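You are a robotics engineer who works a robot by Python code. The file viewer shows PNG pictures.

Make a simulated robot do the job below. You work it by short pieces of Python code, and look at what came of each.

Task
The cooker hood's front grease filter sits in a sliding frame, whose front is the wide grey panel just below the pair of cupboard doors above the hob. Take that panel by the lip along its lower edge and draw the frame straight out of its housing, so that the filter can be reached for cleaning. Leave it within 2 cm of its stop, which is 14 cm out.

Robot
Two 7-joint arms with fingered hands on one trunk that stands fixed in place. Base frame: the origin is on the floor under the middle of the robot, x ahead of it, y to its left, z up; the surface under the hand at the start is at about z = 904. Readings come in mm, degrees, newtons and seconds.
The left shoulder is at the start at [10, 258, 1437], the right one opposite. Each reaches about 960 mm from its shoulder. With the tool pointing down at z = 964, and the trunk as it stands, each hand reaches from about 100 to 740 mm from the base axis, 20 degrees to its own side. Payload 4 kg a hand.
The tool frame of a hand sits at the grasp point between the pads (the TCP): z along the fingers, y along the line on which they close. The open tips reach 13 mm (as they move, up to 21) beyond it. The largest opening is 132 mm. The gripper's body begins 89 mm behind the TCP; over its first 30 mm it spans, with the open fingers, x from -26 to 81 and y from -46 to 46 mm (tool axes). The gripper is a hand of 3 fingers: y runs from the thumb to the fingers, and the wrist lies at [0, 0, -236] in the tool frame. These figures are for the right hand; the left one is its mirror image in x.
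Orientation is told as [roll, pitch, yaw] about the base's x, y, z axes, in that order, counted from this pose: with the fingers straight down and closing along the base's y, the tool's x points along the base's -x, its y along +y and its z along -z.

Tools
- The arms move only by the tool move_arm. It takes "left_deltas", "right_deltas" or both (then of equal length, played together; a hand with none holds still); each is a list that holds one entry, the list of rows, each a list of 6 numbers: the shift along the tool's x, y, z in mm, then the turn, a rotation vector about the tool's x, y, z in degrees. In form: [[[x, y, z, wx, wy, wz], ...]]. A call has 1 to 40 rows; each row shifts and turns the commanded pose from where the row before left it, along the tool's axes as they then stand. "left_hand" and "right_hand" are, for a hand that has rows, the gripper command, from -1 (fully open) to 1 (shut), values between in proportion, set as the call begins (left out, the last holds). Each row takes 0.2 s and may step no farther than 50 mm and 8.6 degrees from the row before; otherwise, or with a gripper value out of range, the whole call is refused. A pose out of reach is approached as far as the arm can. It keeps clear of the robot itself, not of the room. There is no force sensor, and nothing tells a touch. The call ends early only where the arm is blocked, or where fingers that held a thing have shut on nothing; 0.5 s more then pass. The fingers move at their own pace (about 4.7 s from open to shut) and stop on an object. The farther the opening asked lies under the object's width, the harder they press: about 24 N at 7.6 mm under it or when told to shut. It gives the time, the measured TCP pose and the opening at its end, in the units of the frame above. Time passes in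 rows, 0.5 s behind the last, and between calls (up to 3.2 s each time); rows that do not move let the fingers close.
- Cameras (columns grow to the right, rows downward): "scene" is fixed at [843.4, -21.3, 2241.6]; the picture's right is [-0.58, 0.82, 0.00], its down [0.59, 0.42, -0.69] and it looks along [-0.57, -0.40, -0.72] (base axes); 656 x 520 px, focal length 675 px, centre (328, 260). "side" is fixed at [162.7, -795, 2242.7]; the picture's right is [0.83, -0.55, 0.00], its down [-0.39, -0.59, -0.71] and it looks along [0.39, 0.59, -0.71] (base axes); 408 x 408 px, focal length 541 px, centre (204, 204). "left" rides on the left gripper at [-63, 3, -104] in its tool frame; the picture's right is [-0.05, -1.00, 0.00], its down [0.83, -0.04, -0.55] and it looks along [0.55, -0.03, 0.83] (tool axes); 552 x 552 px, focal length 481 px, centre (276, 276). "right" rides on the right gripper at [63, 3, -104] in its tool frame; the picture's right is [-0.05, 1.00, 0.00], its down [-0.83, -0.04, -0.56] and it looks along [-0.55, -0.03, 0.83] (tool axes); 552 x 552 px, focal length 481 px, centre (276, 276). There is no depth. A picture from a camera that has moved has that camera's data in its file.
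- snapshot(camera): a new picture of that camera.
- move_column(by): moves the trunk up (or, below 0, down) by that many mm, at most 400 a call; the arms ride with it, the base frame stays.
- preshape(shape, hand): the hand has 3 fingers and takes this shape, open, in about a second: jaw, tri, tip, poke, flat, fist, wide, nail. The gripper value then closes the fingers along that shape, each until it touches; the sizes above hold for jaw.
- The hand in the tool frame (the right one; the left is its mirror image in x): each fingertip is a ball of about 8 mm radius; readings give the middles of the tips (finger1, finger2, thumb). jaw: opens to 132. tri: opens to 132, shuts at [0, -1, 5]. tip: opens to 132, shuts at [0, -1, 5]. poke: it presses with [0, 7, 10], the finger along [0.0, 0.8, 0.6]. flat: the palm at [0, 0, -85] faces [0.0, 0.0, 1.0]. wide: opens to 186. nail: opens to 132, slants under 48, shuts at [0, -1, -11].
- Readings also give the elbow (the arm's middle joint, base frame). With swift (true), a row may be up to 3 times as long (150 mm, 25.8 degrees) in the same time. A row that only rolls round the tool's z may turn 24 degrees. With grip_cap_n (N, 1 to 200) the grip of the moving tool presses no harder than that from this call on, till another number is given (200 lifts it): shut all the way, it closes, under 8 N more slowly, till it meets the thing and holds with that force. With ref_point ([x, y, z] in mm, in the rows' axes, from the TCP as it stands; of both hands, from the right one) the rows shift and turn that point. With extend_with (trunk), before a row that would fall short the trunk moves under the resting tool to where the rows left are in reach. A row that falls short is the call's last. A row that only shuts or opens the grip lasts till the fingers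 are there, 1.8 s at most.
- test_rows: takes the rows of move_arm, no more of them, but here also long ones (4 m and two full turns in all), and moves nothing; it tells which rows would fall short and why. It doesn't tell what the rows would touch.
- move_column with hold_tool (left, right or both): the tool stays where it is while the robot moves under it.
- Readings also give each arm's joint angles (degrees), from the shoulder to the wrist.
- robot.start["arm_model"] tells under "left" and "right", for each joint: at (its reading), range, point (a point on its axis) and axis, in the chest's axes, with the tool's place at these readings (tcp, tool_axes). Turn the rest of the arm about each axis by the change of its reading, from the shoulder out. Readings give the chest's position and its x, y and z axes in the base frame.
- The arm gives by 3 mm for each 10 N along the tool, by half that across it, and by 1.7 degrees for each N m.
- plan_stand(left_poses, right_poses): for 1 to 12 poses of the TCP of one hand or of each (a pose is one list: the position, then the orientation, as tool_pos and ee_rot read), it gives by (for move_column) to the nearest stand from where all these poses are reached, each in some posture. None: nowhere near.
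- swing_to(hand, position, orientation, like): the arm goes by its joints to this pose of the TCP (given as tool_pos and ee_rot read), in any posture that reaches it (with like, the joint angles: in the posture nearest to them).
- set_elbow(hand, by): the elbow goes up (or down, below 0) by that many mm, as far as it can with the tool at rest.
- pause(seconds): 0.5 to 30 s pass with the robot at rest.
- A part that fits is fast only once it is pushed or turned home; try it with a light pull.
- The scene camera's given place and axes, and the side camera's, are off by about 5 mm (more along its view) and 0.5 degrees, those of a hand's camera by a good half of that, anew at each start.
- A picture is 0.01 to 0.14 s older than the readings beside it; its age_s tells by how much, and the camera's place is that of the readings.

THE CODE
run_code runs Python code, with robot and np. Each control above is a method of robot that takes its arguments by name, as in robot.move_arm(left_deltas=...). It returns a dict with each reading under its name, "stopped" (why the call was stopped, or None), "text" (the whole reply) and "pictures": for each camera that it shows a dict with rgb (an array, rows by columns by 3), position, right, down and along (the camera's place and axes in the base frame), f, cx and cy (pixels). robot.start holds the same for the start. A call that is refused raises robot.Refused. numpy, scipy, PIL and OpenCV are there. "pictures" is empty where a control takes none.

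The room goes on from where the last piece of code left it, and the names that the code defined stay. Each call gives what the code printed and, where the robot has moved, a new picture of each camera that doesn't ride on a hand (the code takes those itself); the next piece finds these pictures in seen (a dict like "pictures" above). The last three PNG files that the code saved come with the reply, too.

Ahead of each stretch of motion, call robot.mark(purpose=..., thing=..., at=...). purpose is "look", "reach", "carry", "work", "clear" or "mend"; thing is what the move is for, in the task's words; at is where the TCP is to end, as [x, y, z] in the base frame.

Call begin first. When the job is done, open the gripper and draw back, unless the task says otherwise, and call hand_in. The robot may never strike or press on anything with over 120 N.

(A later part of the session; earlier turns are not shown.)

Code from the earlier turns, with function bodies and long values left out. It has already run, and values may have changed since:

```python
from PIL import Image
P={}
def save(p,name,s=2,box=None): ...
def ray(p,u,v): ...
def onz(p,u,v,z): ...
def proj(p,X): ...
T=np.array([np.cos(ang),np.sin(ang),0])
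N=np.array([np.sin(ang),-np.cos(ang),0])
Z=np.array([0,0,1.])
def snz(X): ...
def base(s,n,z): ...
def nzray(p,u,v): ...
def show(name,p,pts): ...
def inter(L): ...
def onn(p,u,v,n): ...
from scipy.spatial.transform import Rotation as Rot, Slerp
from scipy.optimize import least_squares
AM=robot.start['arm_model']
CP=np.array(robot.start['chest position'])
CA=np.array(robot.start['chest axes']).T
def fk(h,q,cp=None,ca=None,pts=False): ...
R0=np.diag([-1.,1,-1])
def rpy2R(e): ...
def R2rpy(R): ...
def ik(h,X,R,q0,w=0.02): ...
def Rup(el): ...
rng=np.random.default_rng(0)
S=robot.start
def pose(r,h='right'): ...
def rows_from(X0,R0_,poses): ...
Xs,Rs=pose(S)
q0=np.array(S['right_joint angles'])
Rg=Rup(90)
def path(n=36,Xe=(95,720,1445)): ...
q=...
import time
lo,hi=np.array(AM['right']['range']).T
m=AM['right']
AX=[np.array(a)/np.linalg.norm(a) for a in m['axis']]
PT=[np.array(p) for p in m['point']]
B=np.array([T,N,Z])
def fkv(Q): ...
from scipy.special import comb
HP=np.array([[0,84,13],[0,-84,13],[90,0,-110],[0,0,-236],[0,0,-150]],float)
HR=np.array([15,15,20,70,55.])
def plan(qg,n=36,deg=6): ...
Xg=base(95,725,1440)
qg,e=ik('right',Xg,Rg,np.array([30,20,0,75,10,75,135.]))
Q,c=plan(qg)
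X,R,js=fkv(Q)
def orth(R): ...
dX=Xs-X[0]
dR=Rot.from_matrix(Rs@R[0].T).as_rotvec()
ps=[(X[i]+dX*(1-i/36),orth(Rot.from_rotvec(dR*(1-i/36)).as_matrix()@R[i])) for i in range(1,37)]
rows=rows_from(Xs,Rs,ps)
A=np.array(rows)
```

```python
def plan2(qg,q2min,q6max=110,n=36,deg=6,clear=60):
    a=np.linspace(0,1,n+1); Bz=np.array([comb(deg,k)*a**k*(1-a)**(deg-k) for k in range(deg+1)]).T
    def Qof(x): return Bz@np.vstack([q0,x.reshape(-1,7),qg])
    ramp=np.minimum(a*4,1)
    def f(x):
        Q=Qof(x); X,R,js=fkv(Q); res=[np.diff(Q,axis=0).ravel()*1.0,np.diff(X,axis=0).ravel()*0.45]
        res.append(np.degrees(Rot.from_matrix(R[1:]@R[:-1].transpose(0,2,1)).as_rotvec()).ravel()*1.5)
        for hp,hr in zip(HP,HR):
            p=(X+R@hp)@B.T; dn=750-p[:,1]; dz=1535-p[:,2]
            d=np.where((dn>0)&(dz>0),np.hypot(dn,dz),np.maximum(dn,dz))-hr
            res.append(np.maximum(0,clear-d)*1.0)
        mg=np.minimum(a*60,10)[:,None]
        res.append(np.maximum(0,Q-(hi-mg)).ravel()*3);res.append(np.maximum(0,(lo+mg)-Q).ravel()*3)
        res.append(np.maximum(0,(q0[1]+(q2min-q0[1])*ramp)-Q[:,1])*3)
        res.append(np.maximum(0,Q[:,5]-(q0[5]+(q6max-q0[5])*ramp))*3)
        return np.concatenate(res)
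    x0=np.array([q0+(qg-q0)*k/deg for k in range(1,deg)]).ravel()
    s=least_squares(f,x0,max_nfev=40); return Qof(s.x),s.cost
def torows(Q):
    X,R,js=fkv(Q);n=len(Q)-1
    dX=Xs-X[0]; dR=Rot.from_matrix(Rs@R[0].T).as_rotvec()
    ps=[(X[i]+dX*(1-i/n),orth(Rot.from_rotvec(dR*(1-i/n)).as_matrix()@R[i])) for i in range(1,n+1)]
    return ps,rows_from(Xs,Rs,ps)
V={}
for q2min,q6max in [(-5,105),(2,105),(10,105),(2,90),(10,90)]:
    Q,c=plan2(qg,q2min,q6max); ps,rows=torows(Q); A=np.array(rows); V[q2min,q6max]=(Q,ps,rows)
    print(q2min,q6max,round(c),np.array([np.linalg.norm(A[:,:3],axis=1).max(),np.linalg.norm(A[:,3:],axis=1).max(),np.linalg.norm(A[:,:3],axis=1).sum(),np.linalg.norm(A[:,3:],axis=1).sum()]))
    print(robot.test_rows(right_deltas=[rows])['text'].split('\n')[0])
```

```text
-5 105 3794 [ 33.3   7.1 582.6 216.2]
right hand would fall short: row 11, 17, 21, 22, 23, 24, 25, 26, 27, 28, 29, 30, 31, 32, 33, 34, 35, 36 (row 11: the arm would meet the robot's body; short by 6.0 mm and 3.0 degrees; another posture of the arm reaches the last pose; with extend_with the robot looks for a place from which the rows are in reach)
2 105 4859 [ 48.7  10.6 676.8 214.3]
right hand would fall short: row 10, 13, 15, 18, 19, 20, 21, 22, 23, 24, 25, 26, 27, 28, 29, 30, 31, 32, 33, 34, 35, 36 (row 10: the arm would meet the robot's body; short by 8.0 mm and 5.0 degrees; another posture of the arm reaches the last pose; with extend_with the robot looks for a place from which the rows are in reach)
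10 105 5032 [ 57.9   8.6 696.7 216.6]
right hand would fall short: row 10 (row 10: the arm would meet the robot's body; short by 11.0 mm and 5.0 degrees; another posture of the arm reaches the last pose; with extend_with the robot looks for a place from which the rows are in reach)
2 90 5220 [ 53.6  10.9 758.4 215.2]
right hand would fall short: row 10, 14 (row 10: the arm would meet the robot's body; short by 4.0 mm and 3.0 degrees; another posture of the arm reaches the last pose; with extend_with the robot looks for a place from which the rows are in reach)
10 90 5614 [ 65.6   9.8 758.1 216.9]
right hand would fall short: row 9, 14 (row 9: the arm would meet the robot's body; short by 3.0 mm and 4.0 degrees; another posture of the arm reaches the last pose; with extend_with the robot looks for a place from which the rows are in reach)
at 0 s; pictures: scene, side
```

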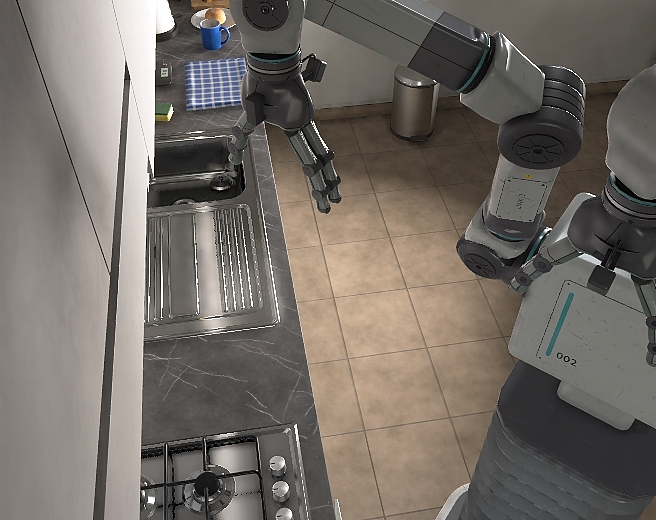

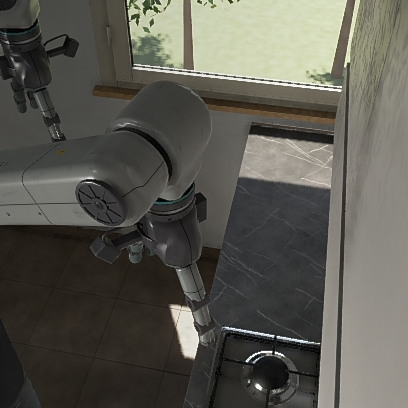

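```python
def fkJ(Q):
    n=len(Q); R=np.tile(np.eye(3),(n,1,1)); t=np.zeros((n,3)); js=[];ax=[]
    for i in range(7):
        js.append(CP+(R@PT[i]+t)@CA.T); ax.append((R@AX[i])@CA.T)
        Ri=Rot.from_rotvec(np.radians(Q[:,i]-m['at'][i])[:,None]*AX[i]).as_matrix()
        t=np.einsum('nij,nj->ni',R,PT[i]-Ri@PT[i])+t; R=R@Ri
    X=CP+(R@np.array(m['tcp'])+t)@CA.T
    J=np.stack([np.c_[np.cross(ax[i],X-js[i])/1000,ax[i]] for i in range(7)],axis=2)
    nv=np.stack([(-1)**i*np.linalg.det(np.delete(J,i,axis=2)) for i in range(7)],axis=1); nv/=np.linalg.norm(nv,axis=1,keepdims=True)
    return X, CA@R@np.array(m['tool_axes']).T, js, nv
def plan3(Qinit,q2min,wn=4,n=38,deg=6,clear=55,Xg=Xg,Rg=Rg):
    a=np.linspace(0,1,n+1); bz=lambda a:np.array([comb(deg,k)*a**k*(1-a)**(deg-k) for k in range(deg+1)]).T
    Bz=bz(a)
    def Qof(x): return Bz@np.vstack([q0,x.reshape(-1,7)])
    ramp=np.minimum(a*3,1)
    def f(x):
        Q=Qof(x); X,R,js,nv=fkJ(Q); dQ=np.diff(Q,axis=0); res=[dQ.ravel()*1.0,np.diff(X,axis=0).ravel()*0.45]
        res.append(np.degrees(Rot.from_matrix(R[1:]@R[:-1].transpose(0,2,1)).as_rotvec()).ravel()*2)
        res.append(wn*np.sum(dQ*(nv[1:]+nv[:-1])/2,axis=1))
        res.append((X[-1]-Xg)*10); res.append(np.degrees(Rot.from_matrix(R[-1]@Rg.T).as_rotvec())*30)
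        for hp,hr in zip(HP,HR):
            p=(X+R@hp)@B.T; dn=750-p[:,1]; dz=1535-p[:,2]
            d=np.where((dn>0)&(dz>0),np.hypot(dn,dz),np.maximum(dn,dz))-hr
            res.append(np.maximum(0,clear-d)*1.0)
        mg=np.minimum(a*60,10)[:,None]
        res.append(np.maximum(0,Q-(hi-mg)).ravel()*3);res.append(np.maximum(0,(lo+mg)-Q).ravel()*3)
        res.append(np.maximum(0,(q0[1]+(q2min-q0[1])*ramp)-Q[:,1])*3)
        return np.concatenate(res)
    x0=np.linalg.lstsq(bz(np.linspace(0,1,len(Qinit))),Qinit,rcond=None)[0][1:].ravel()
    s=least_squares(f,x0,max_nfev=50); return Qof(s.x),s.cost
W={}
for q2min,wn in [(-5,3),(-5,8),(5,3),(5,8)]:
    Q,c=plan3(V[10,105][0],q2min,wn); ps,rows=torows(Q); A=np.array(rows); W[q2min,wn]=(Q,ps,rows)
    print(q2min,wn,round(c),np.array([np.linalg.norm(A[:,:3],axis=1).max(),np.linalg.norm(A[:,3:],axis=1).max(),np.linalg.norm(A[:,:3],axis=1).sum(),np.linalg.norm(A[:,3:],axis=1).sum()]))
    print(robot.test_rows(right_deltas=[rows])['text'].split('\n')[0])
    X,R,js=fkv(Q)
    for i in list(range(0,38,5))+[38]: print('  ',i,Q[i],snz(X[i]),'z',snz(R[i][:,2])*10,'wr',snz(js[5][i]),'el',snz(js[3][i]))
```

```text
-5 3 6770 [ 25.9   8.2 688.9 232.8]
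right hand would fall short: row 18 (row 18: the arm would meet the robot's body; short by 11.0 mm and 4.0 degrees; another posture of the arm reaches the last pose; with extend_with the robot looks for a place from which the rows are in reach)
   0 [165.3 -12.9 111.5  69.9  20.4 115.2  31.1] [ -73.7  558.8 1709.3] z [  0.  -0. -10.] wr [ -73.8  558.9 1945.7] el [ -72.2  225.6 1760.6]
   5 [150.9 -10.   88.6  64.8  28.5 107.2  37.8] [-148.8  640.1 1713.8] z [-1.9  1.7 -9.7] wr [-103.5  600.6 1942.4] el [ -37.5  287.3 1734.3]
   10 [135.6  -6.9  64.9  61.9  35.5 105.2  45.7] [-203.   662.9 1732.8] z [-4.8  1.7 -8.6] wr [ -90.4  621.6 1936.6] el [  -2.7  343.  1689.6]
   15 [117.3  -5.5  41.5  68.6  40.6 104.6  54.9] [-214.2  643.6 1740.9] z [-7.3  0.8 -6.8] wr [ -42.1  625.2 1902. ] el [  41.5  387.3 1613.9]
   20 [ 90.7  -5.9  22.1  82.8  41.8 101.8  66. ] [-158.   620.2 1702.5] z [-9.3 -0.3 -3.6] wr [  62.7  626.3 1786.9] el [  83.3  412.3 1470. ]
   25 [59.1 -5.4  8.6 95.2 39.2 96.7 79.9] [ -80.   609.3 1606.7] z [-9.9 -0.5  1.2] wr [ 154.5  620.9 1578.7] el [  63.1  387.1 1289.8]
   30 [35.3  0.7 -0.2 95.2 35.5 91.6 96.9] [  -9.8  622.2 1511.3] z [-7.9  0.2  6.1] wr [ 177.9  617.5 1367.7] el [ -18.9  350.  1178. ]
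   35 [ 30.   14.8  -8.5  79.8  32.6  87.6 116.9] [  61.1  681.4 1457. ] z [-3.6  0.4  9.3] wr [ 145.8  672.4 1236.4] el [ -95.7  384.3 1166.9]
   38 [ 31.6  25.4 -15.3  69.6  29.6  83.5 130.3] [  95.  725. 1440.] z [-0.  0. 10.] wr [  95.1  724.9 1203.6] el [-137.1  421.9 1188.4]
-5 8 7756 [  42.     6.2 1095.   215.8]
every row is in reach
   0 [165.3 -12.9 111.5  69.9  20.4 115.2  31.1] [ -73.7  558.8 1709.3] z [  0.  -0. -10.] wr [ -73.8  558.9 1945.7] el [ -72.2  225.6 1760.6]
   5 [161.7  -9.9 101.   80.7   7.4  89.9  32.7] [-248.8  627.3 1642.1] z [-3.1  1.1 -9.4] wr [-174.5  601.  1865. ] el [ -74.6  250.4 1757.7]
   10 [151.3  -7.4  91.6  96.3  -0.6  55.4  47.5] [-409.5  654.7 1563.7] z [-6.9  1.4 -7.1] wr [-247.5  620.4 1732.4] el [ -48.2  297.8 1735.4]
   15 [125.7  -5.8  84.  109.2  -1.4  27.   71.9] [-482.7  659.2 1510.9] z [-9.4  1.4 -3.1] wr [-260.2  627.  1584.1] el [  23.8  381.9 1638.8]
   20 [ 90.6  -5.7  75.  113.1   3.   19.   98.5] [-475.1  670.3 1516.9] z [-9.8  1.4  1.7] wr [-244.5  637.1 1476.8] el [  71.   428.  1448.4]
   25 [ 57.4  -5.9  62.  106.5   7.3  32.9 121.1] [-374.7  716.5 1516.5] z [-8.   1.7  5.8] wr [-186.   675.8 1380. ] el [  40.9  393.1 1265.8]
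   30 [ 37.1  -3.8  44.5  92.3   6.   56.6 137.6] [-207.5  747.2 1475.8] z [-5.2  1.7  8.4] wr [ -85.7  707.8 1277.1] el [ -15.2  347.7 1178.9]
   35 [ 33.4   1.5  25.5  74.7  -1.9  74.5 148. ] [ -12.2  738.7 1459.3] z [-1.7  0.7  9.8] wr [  29.2  723.  1227.1] el [ -40.2  354.8 1169.3]
   38 [ 36.1   3.9  15.4  62.5  -6.   81.7 150.1] [  94.9  725.  1440. ] z [-0.  0. 10.] wr [  95.   724.9 1203.6] el [ -37.   370.5 1181.3]
5 3 7841 [ 31.8   8.2 817.1 239.4]
right hand would fall short: row 20 (row 20: the arm would meet the robot's body; short by 17.0 mm and 5.0 degrees; another posture of the arm reaches the last pose; with extend_with the robot looks for a place from which the rows are in reach)
   0 [165.3 -12.9 111.5  69.9  20.4 115.2  31.1] [ -73.7  558.8 1709.3] z [  0.  -0. -10.] wr [ -73.8  558.9 1945.7] el [ -72.2  225.6 1760.6]
   5 [152.6  -5.9  86.3  65.8  30.1 107.2  35.8] [-191.6  642.7 1707.5] z [-1.2  1.5 -9.8] wr [-164.3  606.9 1939.5] el [ -61.1  297.4 1740.7]
   10 [138.6   0.9  61.2  63.6  40.  105.3  42.3] [-283.1  661.7 1720.6] z [-3.6  1.6 -9.2] wr [-197.8  624.2 1937.8] el [ -45.8  364.5 1701.2]
   15 [119.1   4.3  38.3  72.7  48.  104.7  50.4] [-305.7  639.1 1724.4] z [-6.2  0.6 -7.8] wr [-158.3  625.3 1908.7] el [  -4.5  421.5 1622.7]
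   20 [ 89.7   4.3  19.9  90.   51.3 102.5  60.8] [-237.7  616.9 1692.1] z [-8.9 -0.4 -4.6] wr [ -27.9  626.2 1800.7] el [  41.2  454.2 1465. ]
   25 [ 55.9   4.5   6.7 103.8  49.7  98.5  74.4] [-140.1  608.2 1601.9] z [-10.   -0.5   0.4] wr [  95.8  619.7 1591.6] el [  16.3  421.7 1273. ]
   30 [ 32.1   9.9  -3.7 102.   45.7  94.6  91.9] [ -48.   623.  1510.8] z [-8.2  0.3  5.7] wr [ 146.7  615.3 1376.9] el [ -68.   374.8 1169.8]
   35 [ 29.3  22.3 -14.9  82.7  41.5  90.9 112.8] [  47.7  683.2 1457.4] z [-3.7  0.4  9.3] wr [ 135.6  673.6 1238.2] el [-130.2  405.3 1175. ]
   38 [ 32.6  30.9 -23.   71.   37.6  85.9 125.9] [  95.  725. 1440.] z [-0.  0. 10.] wr [  95.1  724.9 1203.6] el [-157.6  437.5 1201.5]
5 8 9289 [  51.8    6.6 1248.3  224.9]
every row is in reach
   0 [165.3 -12.9 111.5  69.9  20.4 115.2  31.1] [ -73.7  558.8 1709.3] z [  0.  -0. -10.] wr [ -73.8  558.9 1945.7] el [ -72.2  225.6 1760.6]
   5 [162.   -6.   98.4  81.2   6.4  88.7  32.5] [-291.8  627.2 1623.7] z [-3.   0.7 -9.5] wr [-221.1  611.2 1848.7] el [ -92.9  264.8 1759.9]
   10 [150.9   0.4  87.5  95.7  -0.8  52.5  48. ] [-479.3  638.5 1529.6] z [-6.8  0.6 -7.3] wr [-318.2  624.9 1702.1] el [ -81.4  330.5 1734.1]
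   15 [123.5   4.   81.5 107.4   0.7  24.   73.2] [-554.1  635.5 1487.6] z [-9.5  0.4 -3. ] wr [-329.   626.8 1559.4] el [ -14.4  425.5 1626.4]
   20 [ 86.9   4.6  75.2 109.2   7.1  19.3 100.1] [-540.8  655.5 1510.1] z [-9.8  0.4  2. ] wr [-309.1  646.3 1463.6] el [  24.5  468.2 1427. ]
   25 [ 54.    4.2  63.5 100.4  11.6  38.  123. ] [-434.1  714.2 1512.2] z [-7.9  0.6  6.1] wr [-247.3  700.1 1368.1] el [ -11.5  425.8 1250.3]
   30 [ 34.8   4.7  45.3  86.6   8.9  63.1 139.5] [-251.7  750.8 1470.6] z [-4.8  0.7  8.7] wr [-138.   735.4 1263.9] el [ -59.6  374.6 1173.2]
   35 [ 32.1   5.9  24.6  73.2  -0.1  76.7 148.6] [ -31.   743.4 1456.3] z [-1.4  0.2  9.9] wr [   2.   737.5 1222.3] el [ -63.6  368.1 1167. ]
   38 [ 35.6   4.8  13.8  62.8  -4.2  81.5 149.2] [  94.9  725.  1440. ] z [-0.  0. 10.] wr [  95.   724.9 1203.6] el [ -42.   372.4 1179.9]
at 0 s; pictures: scene, side
```

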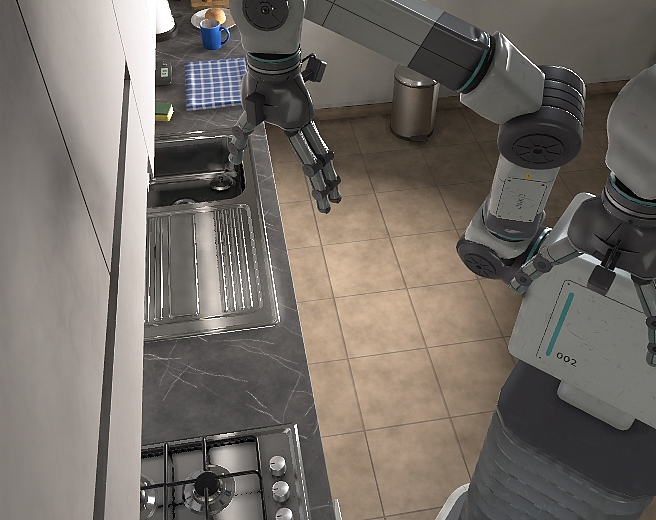

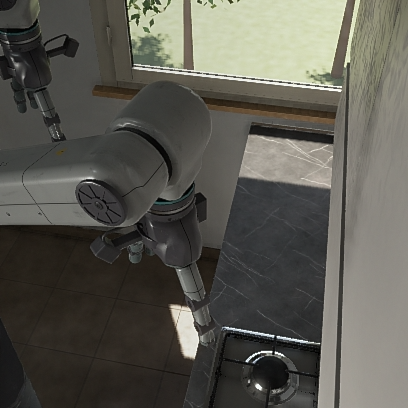

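```python
print('side cupboard bottom',onn(P['scene'],60+376/4,705/4,753))
def clearance(ps,half=84):
    hp=HP.copy();hp[0,1]=half;hp[1,1]=-half; best=1e9
    for X,R in ps:
        for h,r in zip(hp,HR):
            p=snz(X+R@h)
            d1=np.hypot(max(0,750-p[1]),max(0,1535-p[2])); d2=np.linalg.norm([max(0,p[0]+340),max(0,750-p[1]),max(0,1440-p[2])])
            best=min(best,min(d1,d2)-r)
    return best
for q2min,wn in [(-5,4),(-5,5),(-5,6),(-10,5),(-10,6.5)]:
    Q,c=plan3(W[-5,8][0],q2min,wn); ps,rows=torows(Q); A=np.array(rows); W[q2min,wn]=(Q,ps,rows)
    print(q2min,wn,round(c),np.array([np.linalg.norm(A[:,:3],axis=1).max(),np.linalg.norm(A[:,3:],axis=1).max(),np.linalg.norm(A[:,:3],axis=1).sum(),np.linalg.norm(A[:,3:],axis=1).sum()]),clearance(ps))
    print(robot.test_rows(right_deltas=[rows])['text'].split('\n')[0])
for b in [0.2,0.4,0.6]:
    Q=W[-5,3][0]*(1-b)+W[-5,8][0]*b; ps,rows=torows(Q); A=np.array(rows); W[b]=(Q,ps,rows)
    print(b,np.array([np.linalg.norm(A[:,:3],axis=1).max(),np.linalg.norm(A[:,3:],axis=1).max(),np.linalg.norm(A[:,:3],axis=1).sum(),np.linalg.norm(A[:,3:],axis=1).sum()]),clearance(ps))
    print(robot.test_rows(right_deltas=[rows])['text'].split('\n')[0])
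```

```text
side cupboard bottom [-359.9  753.  1502.5]
-5 4 7661 [  43.6    6.2 1095.   214.6] -15.0
every row is in reach
-5 5 7684 [  43.5    6.2 1095.   214.8] -15.0
every row is in reach
-5 6 7708 [  43.1    6.2 1094.6  215. ] -15.0
every row is in reach
-10 5 7005 [  37.3    6.1 1022.6  213.6] -15.0
every row is in reach
-10 6.5 7033 [  36.7    6.1 1022.1  213.7] -15.0
every row is in reach
0.2 [ 28.3   7.2 778.4 234.5] 20.22552046106796
right hand would fall short: row 20 (row 20: the arm would meet the robot's body; short by 10.0 mm and 3.0 degrees; another posture of the arm reaches the last pose; with extend_with the robot looks for a place from which the rows are in reach)
0.4 [ 31.1   6.8 875.6 234. ] -3.452115546224036
every row is in reach
0.6 [ 33.6   6.9 965.3 230.6] -15.0
every row is in reach
at 0 s; pictures: scene, side
```

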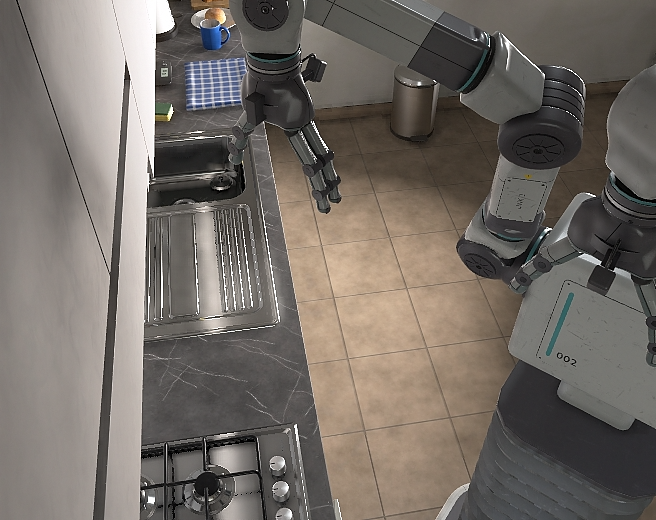

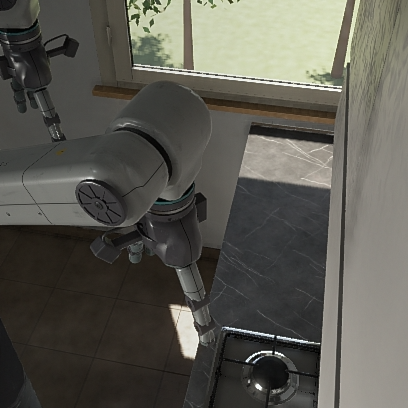

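```python
from scipy.interpolate import PchipInterpolator, CubicSpline
def arc(smin,nmid=640,end=(95,715,1440),zmid=1560,n=34):
    ref=W[-10,5][1]; sl=Slerp(np.linspace(0,1,39),Rot.from_matrix([Rs]+[r for _,r in ref[:-1]]+[Rg]))
    fs=CubicSpline([0,0.42,1],[snz(Xs)[0],smin,end[0]])
    fn=PchipInterpolator([0,0.25,0.6,1],[snz(Xs)[1],nmid,nmid+8,end[1]])
    fz=PchipInterpolator([0,0.5,0.85,1],[Xs[2],zmid,end[2]+12,end[2]])
    ps=[(base(fs(a),fn(a),fz(a)),sl(a).as_matrix()) for a in np.linspace(0,1,n+1)[1:]]
    return ps,rows_from(Xs,Rs,ps)
for smin in [-220,-270,-320,-370]:
  for zmid in [1500,1560,1620]:
    ps,rows=arc(smin,zmid=zmid);A=np.array(rows)
    print(smin,zmid,np.array([np.linalg.norm(A[:,:3],axis=1).max(),np.linalg.norm(A[:,3:],axis=1).max(),np.linalg.norm(A[:,:3],axis=1).sum(),np.linalg.norm(A[:,3:],axis=1).sum(),clearance(ps),clearance(ps,50)]),robot.test_rows(right_deltas=[rows])['text'].split('\n')[0][:170])
```

```text
-220 1500 [ 31.3   6.8 608.5 213.5  67.   66.9] right hand would fall short: row 8, 12, 17, 19, 20, 21, 22, 23, 24, 25, 26, 27, 28, 29, 30, 31, 32 (row 8: the arm would meet the robot's body; short by 15.0 mm and 6.0 d
-220 1560 [ 31.3   6.8 602.6 213.5  67.   67. ] right hand would fall short: row 8, 12, 17, 19, 20, 21, 22, 23, 24, 25, 26, 27, 28, 29, 30, 31, 32 (row 8: the arm would meet the robot's body; short by 7.0 mm and 3.0 de
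-220 1620 [ 31.3   6.8 615.  213.5  45.5  53.8] right hand would fall short: row 9, 16, 21, 22, 23, 24, 25, 26, 27, 28, 29, 30 (row 9: the arm would meet the robot's body; short by 3.0 mm and 2.0 degrees; another postu
-270 1500 [ 37.    6.8 688.9 213.5  67.   66.9] right hand would fall short: row 9, 13, 17, 22, 23, 24, 25, 26, 27, 28, 29, 30, 31, 32 (row 9: the arm would meet the robot's body; short by 18.0 mm and 7.0 degrees; anot
-270 1560 [ 37.    6.8 685.8 213.5  67.   67. ] right hand would fall short: row 9, 12, 15, 22, 23, 24, 25, 26, 27, 28, 29, 30, 31, 32 (row 9: the arm would meet the robot's body; short by 13.0 mm and 6.0 degrees; anot
-270 1620 [ 37.    6.8 698.9 213.5  45.5  53.8] right hand would fall short: row 9, 14, 26, 27, 28, 29, 30, 31, 32, 33 (row 9: the arm would meet the robot's body; short by 5.0 mm and 3.0 degrees; another posture of th
-320 1500 [ 42.8   6.8 774.3 213.5  47.8  64.9] right hand would fall short: row 8, 12, 24, 25, 26, 27, 28, 29, 30, 31, 32, 33 (row 8: the arm would meet the robot's body; short by 10.0 mm and 3.0 degrees; another post
-320 1560 [ 42.8   6.8 773.6 213.5  44.3  64.9] right hand would fall short: row 10, 14, 19, 27, 28, 29, 30, 31, 32, 33 (row 10: the arm would meet the robot's body; short by 11.0 mm and 6.0 degrees; another posture of
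-320 1620 [ 42.8   6.8 787.1 213.5  44.3  53.8] right hand would fall short: row 10, 15, 25, 26, 27, 28, 29, 30, 31, 32, 33 (row 10: the arm would meet the robot's body; short by 5.0 mm and 3.0 degrees; another posture
-370 1500 [ 48.6   6.8 863.4 213.5  28.5  50.2] right hand would fall short: row 11, 24, 25, 26, 27, 28, 29, 30, 31, 32 (row 11: the arm would meet the robot's body; short by 8.0 mm and 3.0 degrees; another posture of 
-370 1560 [ 48.6   6.8 864.6 213.5  25.2  50.2] right hand would fall short: row 11, 17, 24, 25, 26, 27, 28, 29, 30, 31, 32, 33 (row 11: the arm would meet the robot's body; short by 4.0 mm and 2.0 degrees; another pos
-370 1620 [ 48.6   6.8 878.1 213.5  25.2  50.2] right hand would fall short: row 12, 18, 24, 25, 26, 27, 28, 29, 30, 31, 32, 33 (row 12: the arm would meet the robot's body; short by 6.0 mm and 3.0 degrees; another pos
at 0 s; pictures: scene, side
```

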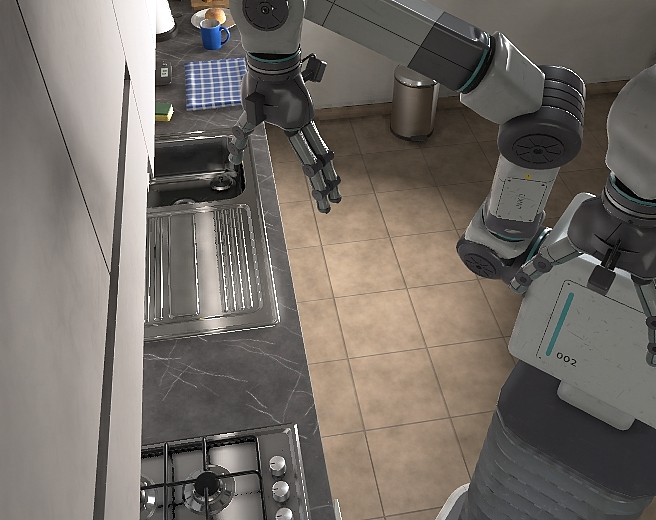

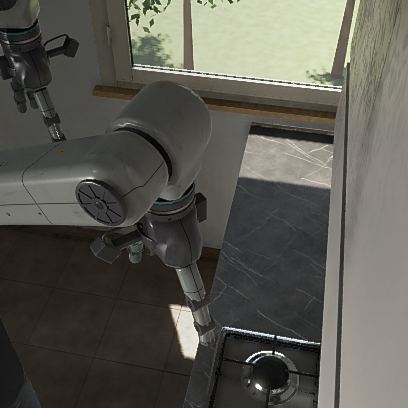

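```python
for i,(X,R) in enumerate(W[0.4][1]):
    if i%2==1: print(i,snz(X),snz(R[:,2])*10,'wr',snz(X-236*R[:,2]),round(clearance([(X,R)])))
C={}
for key in [(-5,8),(-10,5)]:
 for b in [0.35,0.5,0.65,0.8]:
    ps=[]
    for i,((X1,R1),(X2,R2)) in enumerate(zip(W[-5,3][1],W[key][1])):
        a=(i+1)/38
        X=X1*(1-b)+X2*b; R=Slerp([0,1],Rot.from_matrix([R1,R2]))(b).as_matrix()
        X=X-N*(b*55*np.exp(-((a-0.7)/0.16)**2)+10*a**3)
        ps.append((X,R))
    rows=rows_from(Xs,Rs,ps);A=np.array(rows);C[key,b]=(ps,rows)
    print(key,b,np.array([np.linalg.norm(A[:,:3],axis=1).max(),np.linalg.norm(A[:,3:],axis=1).max(),np.linalg.norm(A[:,:3],axis=1).sum(),np.linalg.norm(A[:,3:],axis=1).sum(),clearance(ps),clearance(ps,50)]),robot.test_rows(right_deltas=[rows])['text'].split('\n')[0][:170])
```

```text
1 [-117.7  598.8 1696.1] [ -0.7   0.7 -10. ] wr [-101.   582.3 1931. ] 85
3 [-167.6  628.1 1688.8] [-1.7  1.3 -9.8] wr [-126.5  598.4 1919.2] 67
5 [-220.2  648.9 1684.4] [-3.   1.6 -9.4] wr [-150.2  611.1 1906.6] 59
7 [-271.7  660.8 1681.8] [-4.3  1.7 -8.9] wr [-170.8  621.4 1891.4] 59
9 [-317.4  664.1 1680.3] [-5.6  1.4 -8.2] wr [-185.2  630.1 1872.8] 50
11 [-352.4  660.3 1680.3] [-6.9  0.9 -7.2] wr [-190.3  637.9 1850.3] 42
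13 [-372.3  652.2 1682. ] [-8.   0.3 -6. ] wr [-183.3  645.6 1823.2] 34
15 [-373.9  643.4 1684.5] [-8.9 -0.4 -4.5] wr [-163.1  653.8 1790.2] 26
17 [-356.7  637.5 1684.7] [-9.6 -1.1 -2.7] wr [-131.   662.8 1748.9] 17
19 [-323.3  636.5 1678.2] [-9.9 -1.5 -0.8] wr [ -90.7  672.  1697. ] 8
21 [-278.9  640.1 1661.5] [-9.8 -1.7  1.2] wr [ -47.9  679.4 1634. ] 1
23 [-229.6  646.6 1634. ] [-9.4 -1.6  3. ] wr [  -7.7  683.5 1562.4] -3
25 [-179.8  654.1 1598.7] [-8.7 -1.3  4.7] wr [  26.2  683.6 1487.3] 12
27 [-131.4  661.5 1560.9] [-7.8 -0.8  6.2] wr [  53.   681.3 1415. ] 3
29 [ -84.4  669.3 1526.2] [-6.7 -0.5  7.4] wr [  73.6  680.  1351.2] 7
31 [ -38.   678.9 1499.1] [-5.4 -0.2  8.4] wr [  88.8  683.5 1300.1] 24
33 [   7.2  691.3 1481.5] [-3.9 -0.2  9.2] wr [  98.1  694.9 1263.7] 32
35 [  49.6  706.4 1470.5] [-2.1 -0.3  9.8] wr [ 100.3  713.4 1240.1] 36
37 [  88.7  720.9 1455. ] [-0.3 -0.4 10. ] wr [  95.2  731.5 1219.3] 48
(-5, 8) 0.35 [ 29.1   6.7 756.7 224.3  44.8  50. ] right hand would fall short: row 16 (row 16: the arm would meet the robot's body; short by 5.0 mm and 5.0 degrees; another posture of the arm reaches the last pose; with 
(-5, 8) 0.5 [ 30.9   6.4 814.5 221.5  43.7  49.9] right hand would fall short: row 17 (row 17: the arm would meet the robot's body; short by 4.0 mm and 5.0 degrees; another posture of the arm reaches the last pose; with 
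(-5, 8) 0.65 [ 33.2   6.2 883.9 219.1  40.1  49.9] right hand would fall short: row 24 (row 24: the arm would meet the robot's body; short by 24.0 mm and 6.0 degrees; another posture of the arm reaches the last pose; with
(-5, 8) 0.8 [ 36.7   6.1 963.7 217.3  20.5  46.7] every row is in reach
(-10, 5) 0.35 [ 27.9   6.9 729.1 223.5  43.3  49.2] right hand would fall short: row 15 (row 15: the arm would meet the robot's body; short by 4.0 mm and 5.0 degrees; another posture of the arm reaches the last pose; with 
(-10, 5) 0.5 [ 29.2   6.4 775.2 220.4  42.4  49.2] right hand would fall short: row 15 (row 15: the arm would meet the robot's body; short by 5.0 mm and 5.0 degrees; another posture of the arm reaches the last pose; with 
(-10, 5) 0.65 [ 30.6   6.1 833.2 217.7  39.3  50. ] right hand would fall short: row 23 (row 23: the arm would meet the robot's body; short by 17.0 mm and 5.0 degrees; another posture of the arm reaches the last pose; with
(-10, 5) 0.8 [ 32.7   6.  901.7 215.6  24.1  45.8] right hand would fall short: row 24 (row 24: the arm would meet the robot's body; short by 20.0 mm and 5.0 degrees; another posture of the arm reaches the last pose; with
at 0 s; pictures: scene, side
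```

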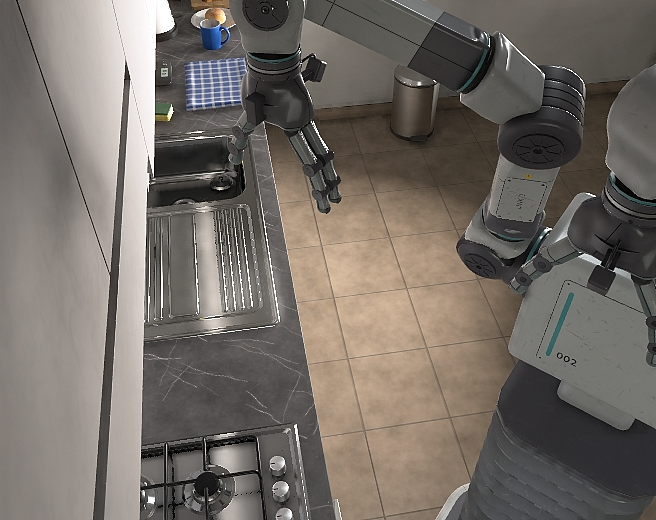

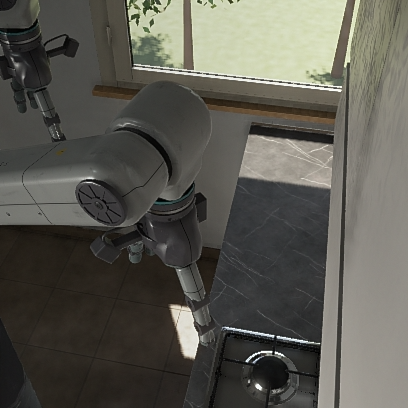

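```python
t0=time.time()
def variant(b,amp,cen,wid,ds=0,k1=(-5,3),k2=(-5,8)):
    ps=[]
    for i,((X1,R1),(X2,R2)) in enumerate(zip(W[k1][1],W[k2][1])):
        a=(i+1)/38
        X=X1*(1-b)+X2*b; R=Slerp([0,1],Rot.from_matrix([R1,R2]))(b).as_matrix()
        X=X-N*(amp*np.exp(-((a-cen)/wid)**2)+10*a**3)-T*ds*np.sin(np.pi*a)**2*a
        ps.append((X,R))
    return ps,rows_from(Xs,Rs,ps)
for b in [0.3,0.45,0.6,0.75]:
  for ds in [0,60,120]:
    ps,rows=variant(b,b*45,0.68,0.16,ds);A=np.array(rows)
    print(b,ds,np.array([np.linalg.norm(A[:,:3],axis=1).max(),np.linalg.norm(A[:,3:],axis=1).max(),np.linalg.norm(A[:,:3],axis=1).sum(),clearance(ps),clearance(ps,50)]),robot.test_rows(right_deltas=[rows])['text'].split('\n')[0][:130])
print(time.time()-t0)
```

```text
0.3 0 [ 28.6   6.9 739.5  42.7  50.5] right hand would fall short: row 16 (row 16: the arm would meet the robot's body; short by 5.0 mm and 5.0 degrees; another posture
0.3 60 [ 28.9   6.9 777.3  42.7  50.5] right hand would fall short: row 17 (row 17: the arm would meet the robot's body; short by 4.0 mm and 4.0 degrees; another posture
0.3 120 [ 31.7   6.9 819.5  42.7  50.5] every row is in reach
0.45 0 [ 30.3   6.4 793.   40.   50.1] every row is in reach
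0.45 60 [ 31.5   6.4 834.1  40.   50.1] every row is in reach
0.45 120 [ 34.4   6.4 879.2  40.   50.1] right hand would fall short: row 24 (row 24: the arm would meet the robot's body; short by 8.0 mm and 2.0 degrees; another posture
0.6 0 [ 32.2   6.3 859.3  40.8  45.8] right hand would fall short: row 23 (row 23: the arm would meet the robot's body; short by 7.0 mm and 2.0 degrees; another posture
0.6 60 [ 34.2   6.3 902.9  34.4  45.8] right hand would fall short: row 24 (row 24: the arm would meet the robot's body; short by 8.0 mm and 2.0 degrees; another posture
0.6 120 [ 37.3   6.3 950.2  25.2  45.8] right hand would fall short: row 26 (row 26: the arm would meet the robot's body; short by 18.0 mm and 3.0 degrees; another postur
0.75 0 [ 35.5   6.1 936.6  23.3  42.8] right hand would fall short: row 25 (row 25: the arm would meet the robot's body; short by 7.0 mm and 2.0 degrees; another posture
0.75 60 [ 37.3   6.1 982.3  14.   38.6] every row is in reach
0.75 120 [  40.4    6.1 1031.7    3.7   30.3] every row is in reach
9.848969221115112
at 0 s; pictures: scene, side
```

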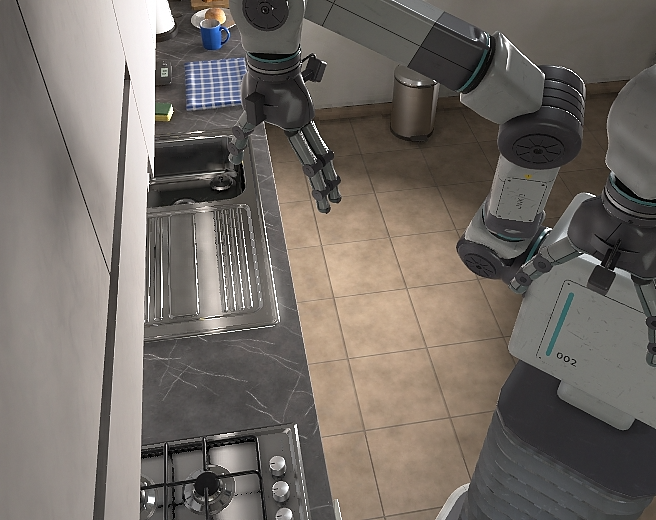

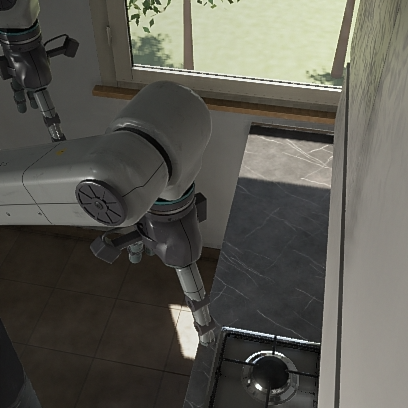

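```python
ps,rows=variant(0.45,0.45*45,0.68,0.16,30)
t=robot.test_rows(right_deltas=[rows])['text']
if not t.startswith('every'):
    ps,rows=variant(0.45,0.45*45,0.68,0.16,0)
print(t,snz(ps[-1][0]),clearance(ps,50))
robot.mark(purpose='reach',thing="lip of the hood's grey front panel",at=[float(v) for v in ps[-1][0]])
r=robot.move_arm(right_deltas=[rows],right_hand=0.0)
print(r['text']);print(snz(pose(r)[0]))
p1=robot.snapshot(camera='right')['pictures']['right'];save(p1,'r1.png',2)
```

```text
every row is in reach
right fingertips at the last pose, as now bent (base frame): [[611.0, -502.0, 1447.0], [628.0, -485.0, 1447.0], [515.0, -387.0, 1446.0]] [  94.9  714.6 1440. ] 50.14616125303553
time_s: 5.2
left_tool_pos: [335.1, -54.8, 1706.2]
left_ee_rot: [-0.1, -0.1, 0.0]
left_opening: 132.0
left_shape: jaw
left_fingertips: [[-11.7, 73.8, 4.5], [11.1, 74.5, 4.5], [-1.2, -74.2, 4.3]]
left_joint angles: [168.0, -9.2, -146.6, 49.4, 1.0, 115.3, -55.0]
left_elbow: [104.9, 185.0, 1757.9]
right_tool_pos: [207.6, -696.6, 1633.3]
right_ee_rot: [-65.8, -24.7, -52.5]
right_opening: 66.2
right_shape: jaw
right_fingertips: [[12.1, 41.0, 5.2], [-11.6, 40.7, 4.0], [0.0, -41.7, 3.6]]
right_joint angles: [125.3, -20.1, 75.6, 97.9, 3.2, 58.4, 76.5]
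right_elbow: [272.2, -167.5, 1633.1]
right hand out of reach, approached as far as the arm can: row 18 (row 18: the arm would meet the robot's body; short by 6.0 mm and 5.0 degrees)
right joints allow a turn about the tool's z of: [140.0, 0.0]
trunk travel left (down, up): [-462.0, 0.0]
chest position: [-27.2, -1.7, 1434.2]
chest axes: [[1.0, 0.0, -0.002], [0.0, 1.0, 0.0012], [0.002, -0.0012, 1.0]]
[-341.3  641.8 1633.3]
at 5 s; pictures: scene, side, r1.png
```

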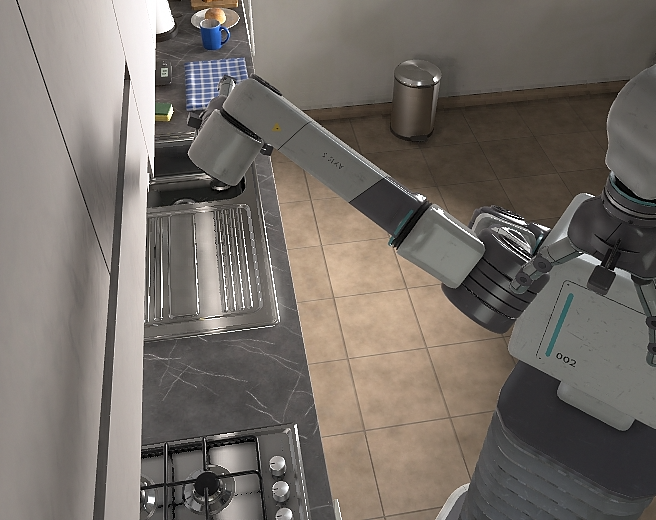

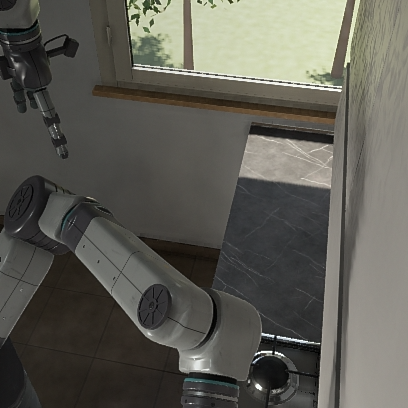

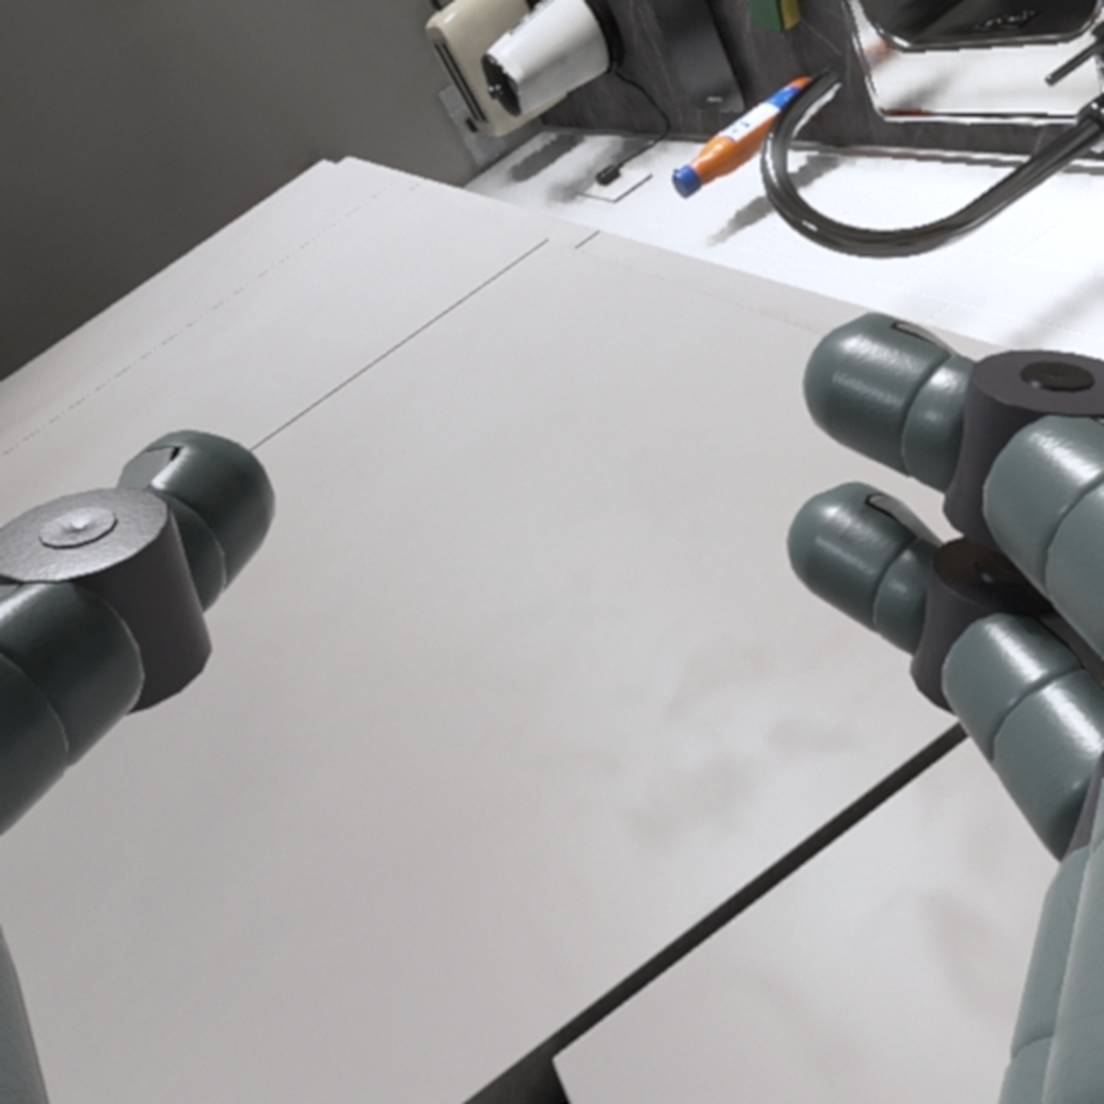

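```python
Xc,Rc=pose(r);qc=np.array(r['right_joint angles'])
print(np.degrees(Rot.from_matrix(Rc@fk('right',qc)[1].T).as_rotvec()), Xc-fk('right',qc)[0])
print('panel corner',onn(p1,553/2,1060/2,756))
def rest(i0,ds=0):
    dX=Xc-ps[i0][0]; dR=Rot.from_matrix(Rc@ps[i0][1].T).as_rotvec(); n=len(ps)-1-i0
    out=[(X+dX*(1-(k+1)/n)-T*ds*np.sin(np.pi*(k+1)/n),Rot.from_rotvec(dR*(1-(k+1)/n)).as_matrix()@R) for k,(X,R) in enumerate(ps[i0+1:])]
    return out,rows_from(Xc,Rc,out)
for ds in [0,30,60,100]:
    o,rw=rest(17,ds);A=np.array(rw)
    print(ds,np.array([np.linalg.norm(A[:,:3],axis=1).max(),np.linalg.norm(A[:,3:],axis=1).max(),np.linalg.norm(A[:,:3],axis=1).sum(),clearance(o,50)]),robot.test_rows(right_deltas=[rw])['text'])
for tgt in [(95,715,1440),(95,680,1430)]:
    qe,e=ik('right',base(*tgt),Rg,np.array([30,10,10,75,5,75,140.]))
    print(qe)
    for a in np.linspace(0,1,9):
        X,R,js=fk('right',qc+(qe-qc)*a,pts=True); print(round(a,2),snz(X),'wrist',snz(js[5]),round(clearance([(X,R)],50)))
```

```text
[0.1 0.1 0. ] [ 3.2 -2.  -3. ]
panel corner [-357.9  756.  1691.6]
0 [ 30.3   6.6 491.9  49.8] every row is in reach
right fingertips at the last pose, as now bent (base frame): [[589.0, -480.0, 1445.0], [606.0, -463.0, 1445.0], [539.0, -413.0, 1443.0]]
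30 [ 32.4   6.6 495.4  49.8] every row is in reach
right fingertips at the last pose, as now bent (base frame): [[588.0, -480.0, 1445.0], [606.0, -463.0, 1445.0], [539.0, -413.0, 1443.0]]
60 [ 35.3   6.6 503.8  49.8] every row is in reach
right fingertips at the last pose, as now bent (base frame): [[588.0, -480.0, 1445.0], [605.0, -463.0, 1445.0], [539.0, -413.0, 1443.0]]
100 [ 40.    6.6 529.5  49.8] every row is in reach
right fingertips at the last pose, as now bent (base frame): [[588.0, -480.0, 1444.0], [606.0, -463.0, 1444.0], [539.0, -413.0, 1443.0]]
[ 31.7   9.6   5.5  67.6   5.3  79.8 143.4]
0.0 [-342.1  638.1 1636.3] wrist [-123.1  624.5 1724.3] 55
0.12 [-342.1  638.9 1660.8] wrist [-110.6  652.7 1707. ] 27
0.25 [-320.9  644.2 1687.7] wrist [ -87.1  679.2 1684.1] 1
0.38 [-277.2  655.9 1708.5] wrist [ -53.1  704.2 1650.5] -24
0.5 [-213.   673.5 1713.3] wrist [ -11.8  726.5 1601. ] -46
0.62 [-133.8  694.3 1693. ] wrist [  31.5  743.2 1531.3] -62
0.75 [ -48.6  712.9 1641.3] wrist [  69.3  750.  1439.8] -30
0.88 [  31.6  722.3 1555.9] wrist [  93.1  742.1 1328.5] -15
1.0 [  95.  715. 1440.] wrist [  95.   715.  1203.6] 67
[ 26.    7.    5.6  75.3   3.9  78.2 141.9]
0.0 [-342.1  638.1 1636.3] wrist [-123.1  624.5 1724.3] 55
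0.12 [-342.4  636.  1655.6] wrist [-110.8  651.7 1700.5] 28
0.25 [-321.6  638.2 1678.7] wrist [ -88.4  676.2 1672.5] 4
0.38 [-278.3  646.7 1696.8] wrist [ -55.9  698.4 1635.5] -18
0.5 [-214.6  661.  1699.9] wrist [ -16.2  716.9 1584.2] -37
0.62 [-135.7  677.8 1679. ] wrist [  26.1  728.8 1514.4] -41
0.75 [ -50.4  691.6 1627.5] wrist [  64.1  730.  1424.2] -5
0.88 [  30.3  694.9 1543.3] wrist [  89.6  715.2 1315.4] -7
1.0 [  95.  680. 1430.] wrist [  95.   680.  1193.6] 79
at 5 s; pictures: scene, side
```

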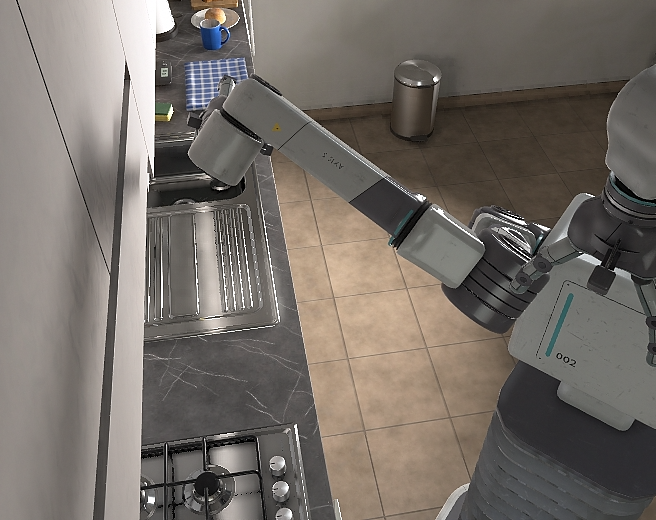

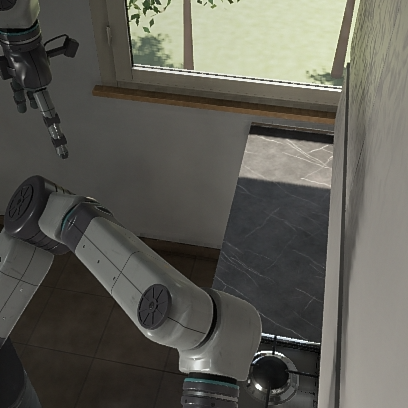

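```python
o,rw=rest(17,60)
robot.mark(purpose='reach',thing="lip of the hood's grey front panel",at=[float(v) for v in o[-1][0]])
r=robot.move_arm(right_deltas=[rw])
print(r['text']);print(snz(pose(r)[0]))
p2=robot.snapshot(camera='right')['pictures']['right'];save(p2,'r2.png',2)
```

```text
time_s: 11.3
left_tool_pos: [335.5, -54.8, 1706.2]
left_ee_rot: [-0.1, -0.1, 0.0]
left_opening: 132.0
left_shape: jaw
left_fingertips: [[-11.7, 73.8, 4.5], [11.1, 74.5, 4.5], [-1.2, -74.2, 4.3]]
left_joint angles: [168.3, -8.9, -146.5, 50.1, 0.9, 115.0, -55.0]
left_elbow: [104.4, 188.6, 1757.8]
right_tool_pos: [571.9, -442.7, 1442.1]
right_ee_rot: [179.6, -0.1, 44.3]
right_opening: 66.2
right_shape: jaw
right_fingertips: [[12.1, 41.0, 5.2], [-11.6, 40.7, 4.0], [0.0, -41.7, 3.6]]
right_joint angles: [29.8, 22.1, -10.5, 72.0, 24.3, 81.3, 131.8]
right_elbow: [193.2, -380.0, 1175.8]
right joints allow a turn about the tool's z of: [50.0, -340.0]
trunk travel left (down, up): [-462.0, 0.0]
chest position: [-27.3, -3.3, 1436.6]
chest axes: [[1.0, 0.0, -0.0023], [0.0, 1.0, 0.0015], [0.0023, -0.0015, 1.0]]
[  96.4  716.8 1442.1]
at 11 s; pictures: scene, side, r2.png
```

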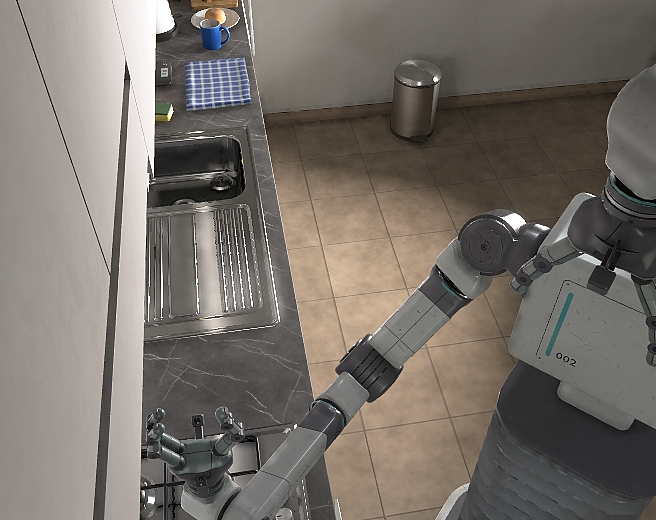

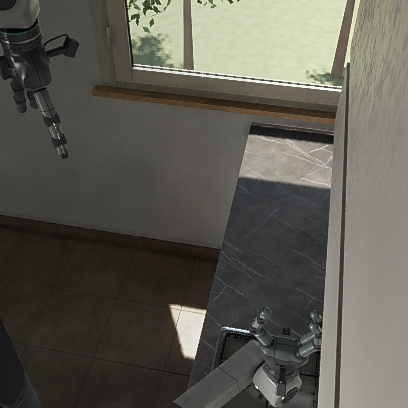

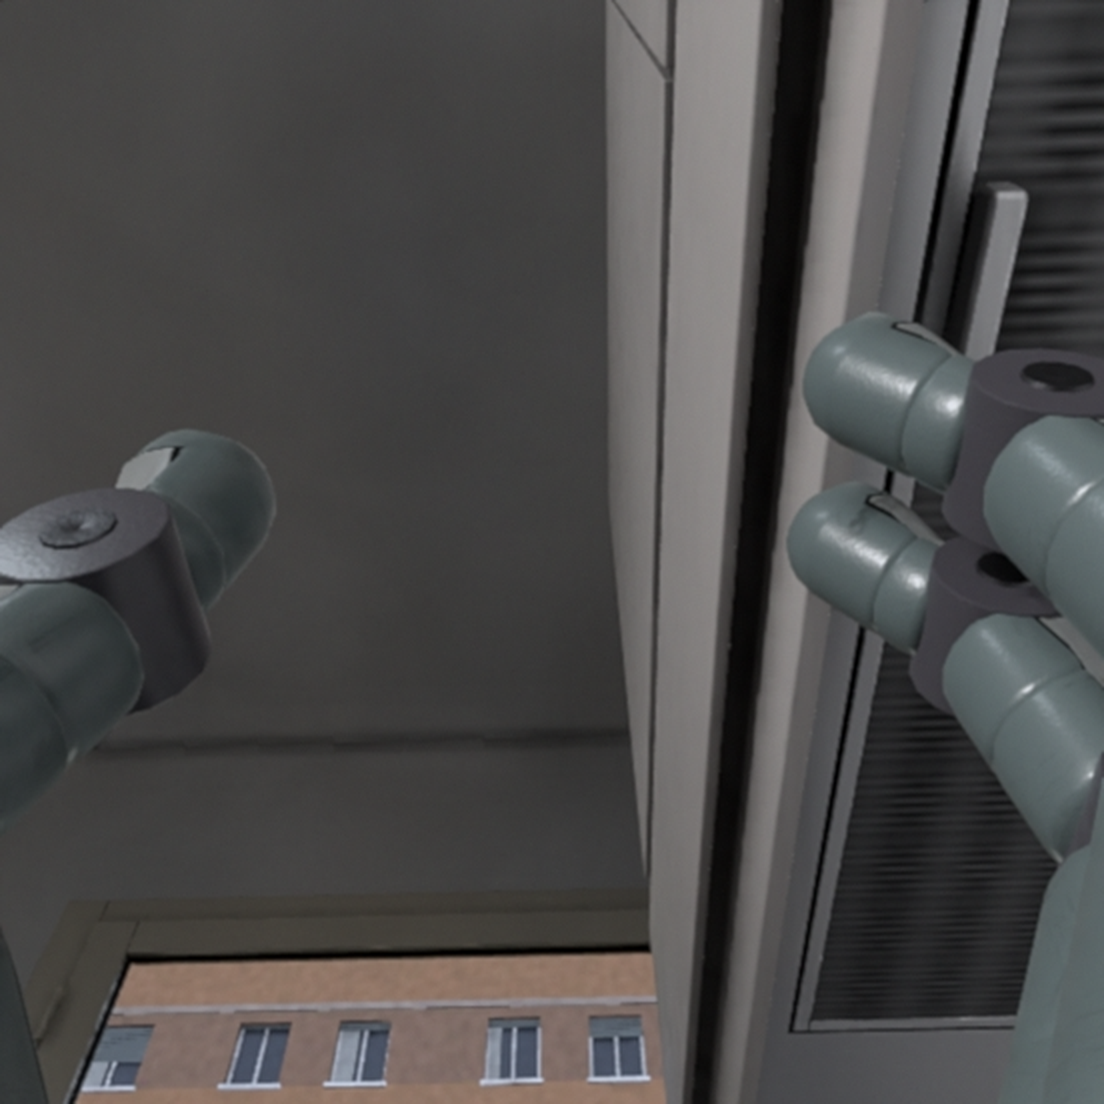

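```python
import cv2
from PIL import ImageDraw
def rect(p,z,nr,sr,sc=8,ss=1.5,name='rect.png',gam=0.6):
    ns=np.arange(nr[0],nr[1],1/sc); s_=np.arange(sr[0],sr[1],1/ss)
    NN,SS=np.meshgrid(ns,s_); X=SS[...,None]*T+NN[...,None]*N+z*Z-p['position']
    d=X@p['along']; u=p['cx']+p['f']*(X@p['right'])/d-0.5; v=p['cy']+p['f']*(X@p['down'])/d-0.5
    im=cv2.remap(np.asarray(p['rgb']).astype(np.uint8),u.astype('f4'),v.astype('f4'),cv2.INTER_CUBIC)
    I=Image.fromarray((255*(im/255.)**gam).astype(np.uint8)); D=ImageDraw.Draw(I)
    for n in range(int(nr[0]),int(nr[1]),5):
        x=(n-nr[0])*sc; D.line([x,0,x,12 if n%10==0 else 6],fill='yellow')
        if n%10==0: D.text((x+2,12),str(n),fill='yellow')
    for s in range(int(sr[0]),int(sr[1]),50): D.text((2,(s-sr[0])*ss),str(s),fill='cyan')
    I.save(name); return im
print(snz(p2['position']))
im=rect(p2,1541,(720,860),(0,600))
save(p2,'a.png',5,(300,0,552,170))
```

```text
[  33.3  720.3 1338. ]
at 11 s; pictures: rect.png, a.png
```

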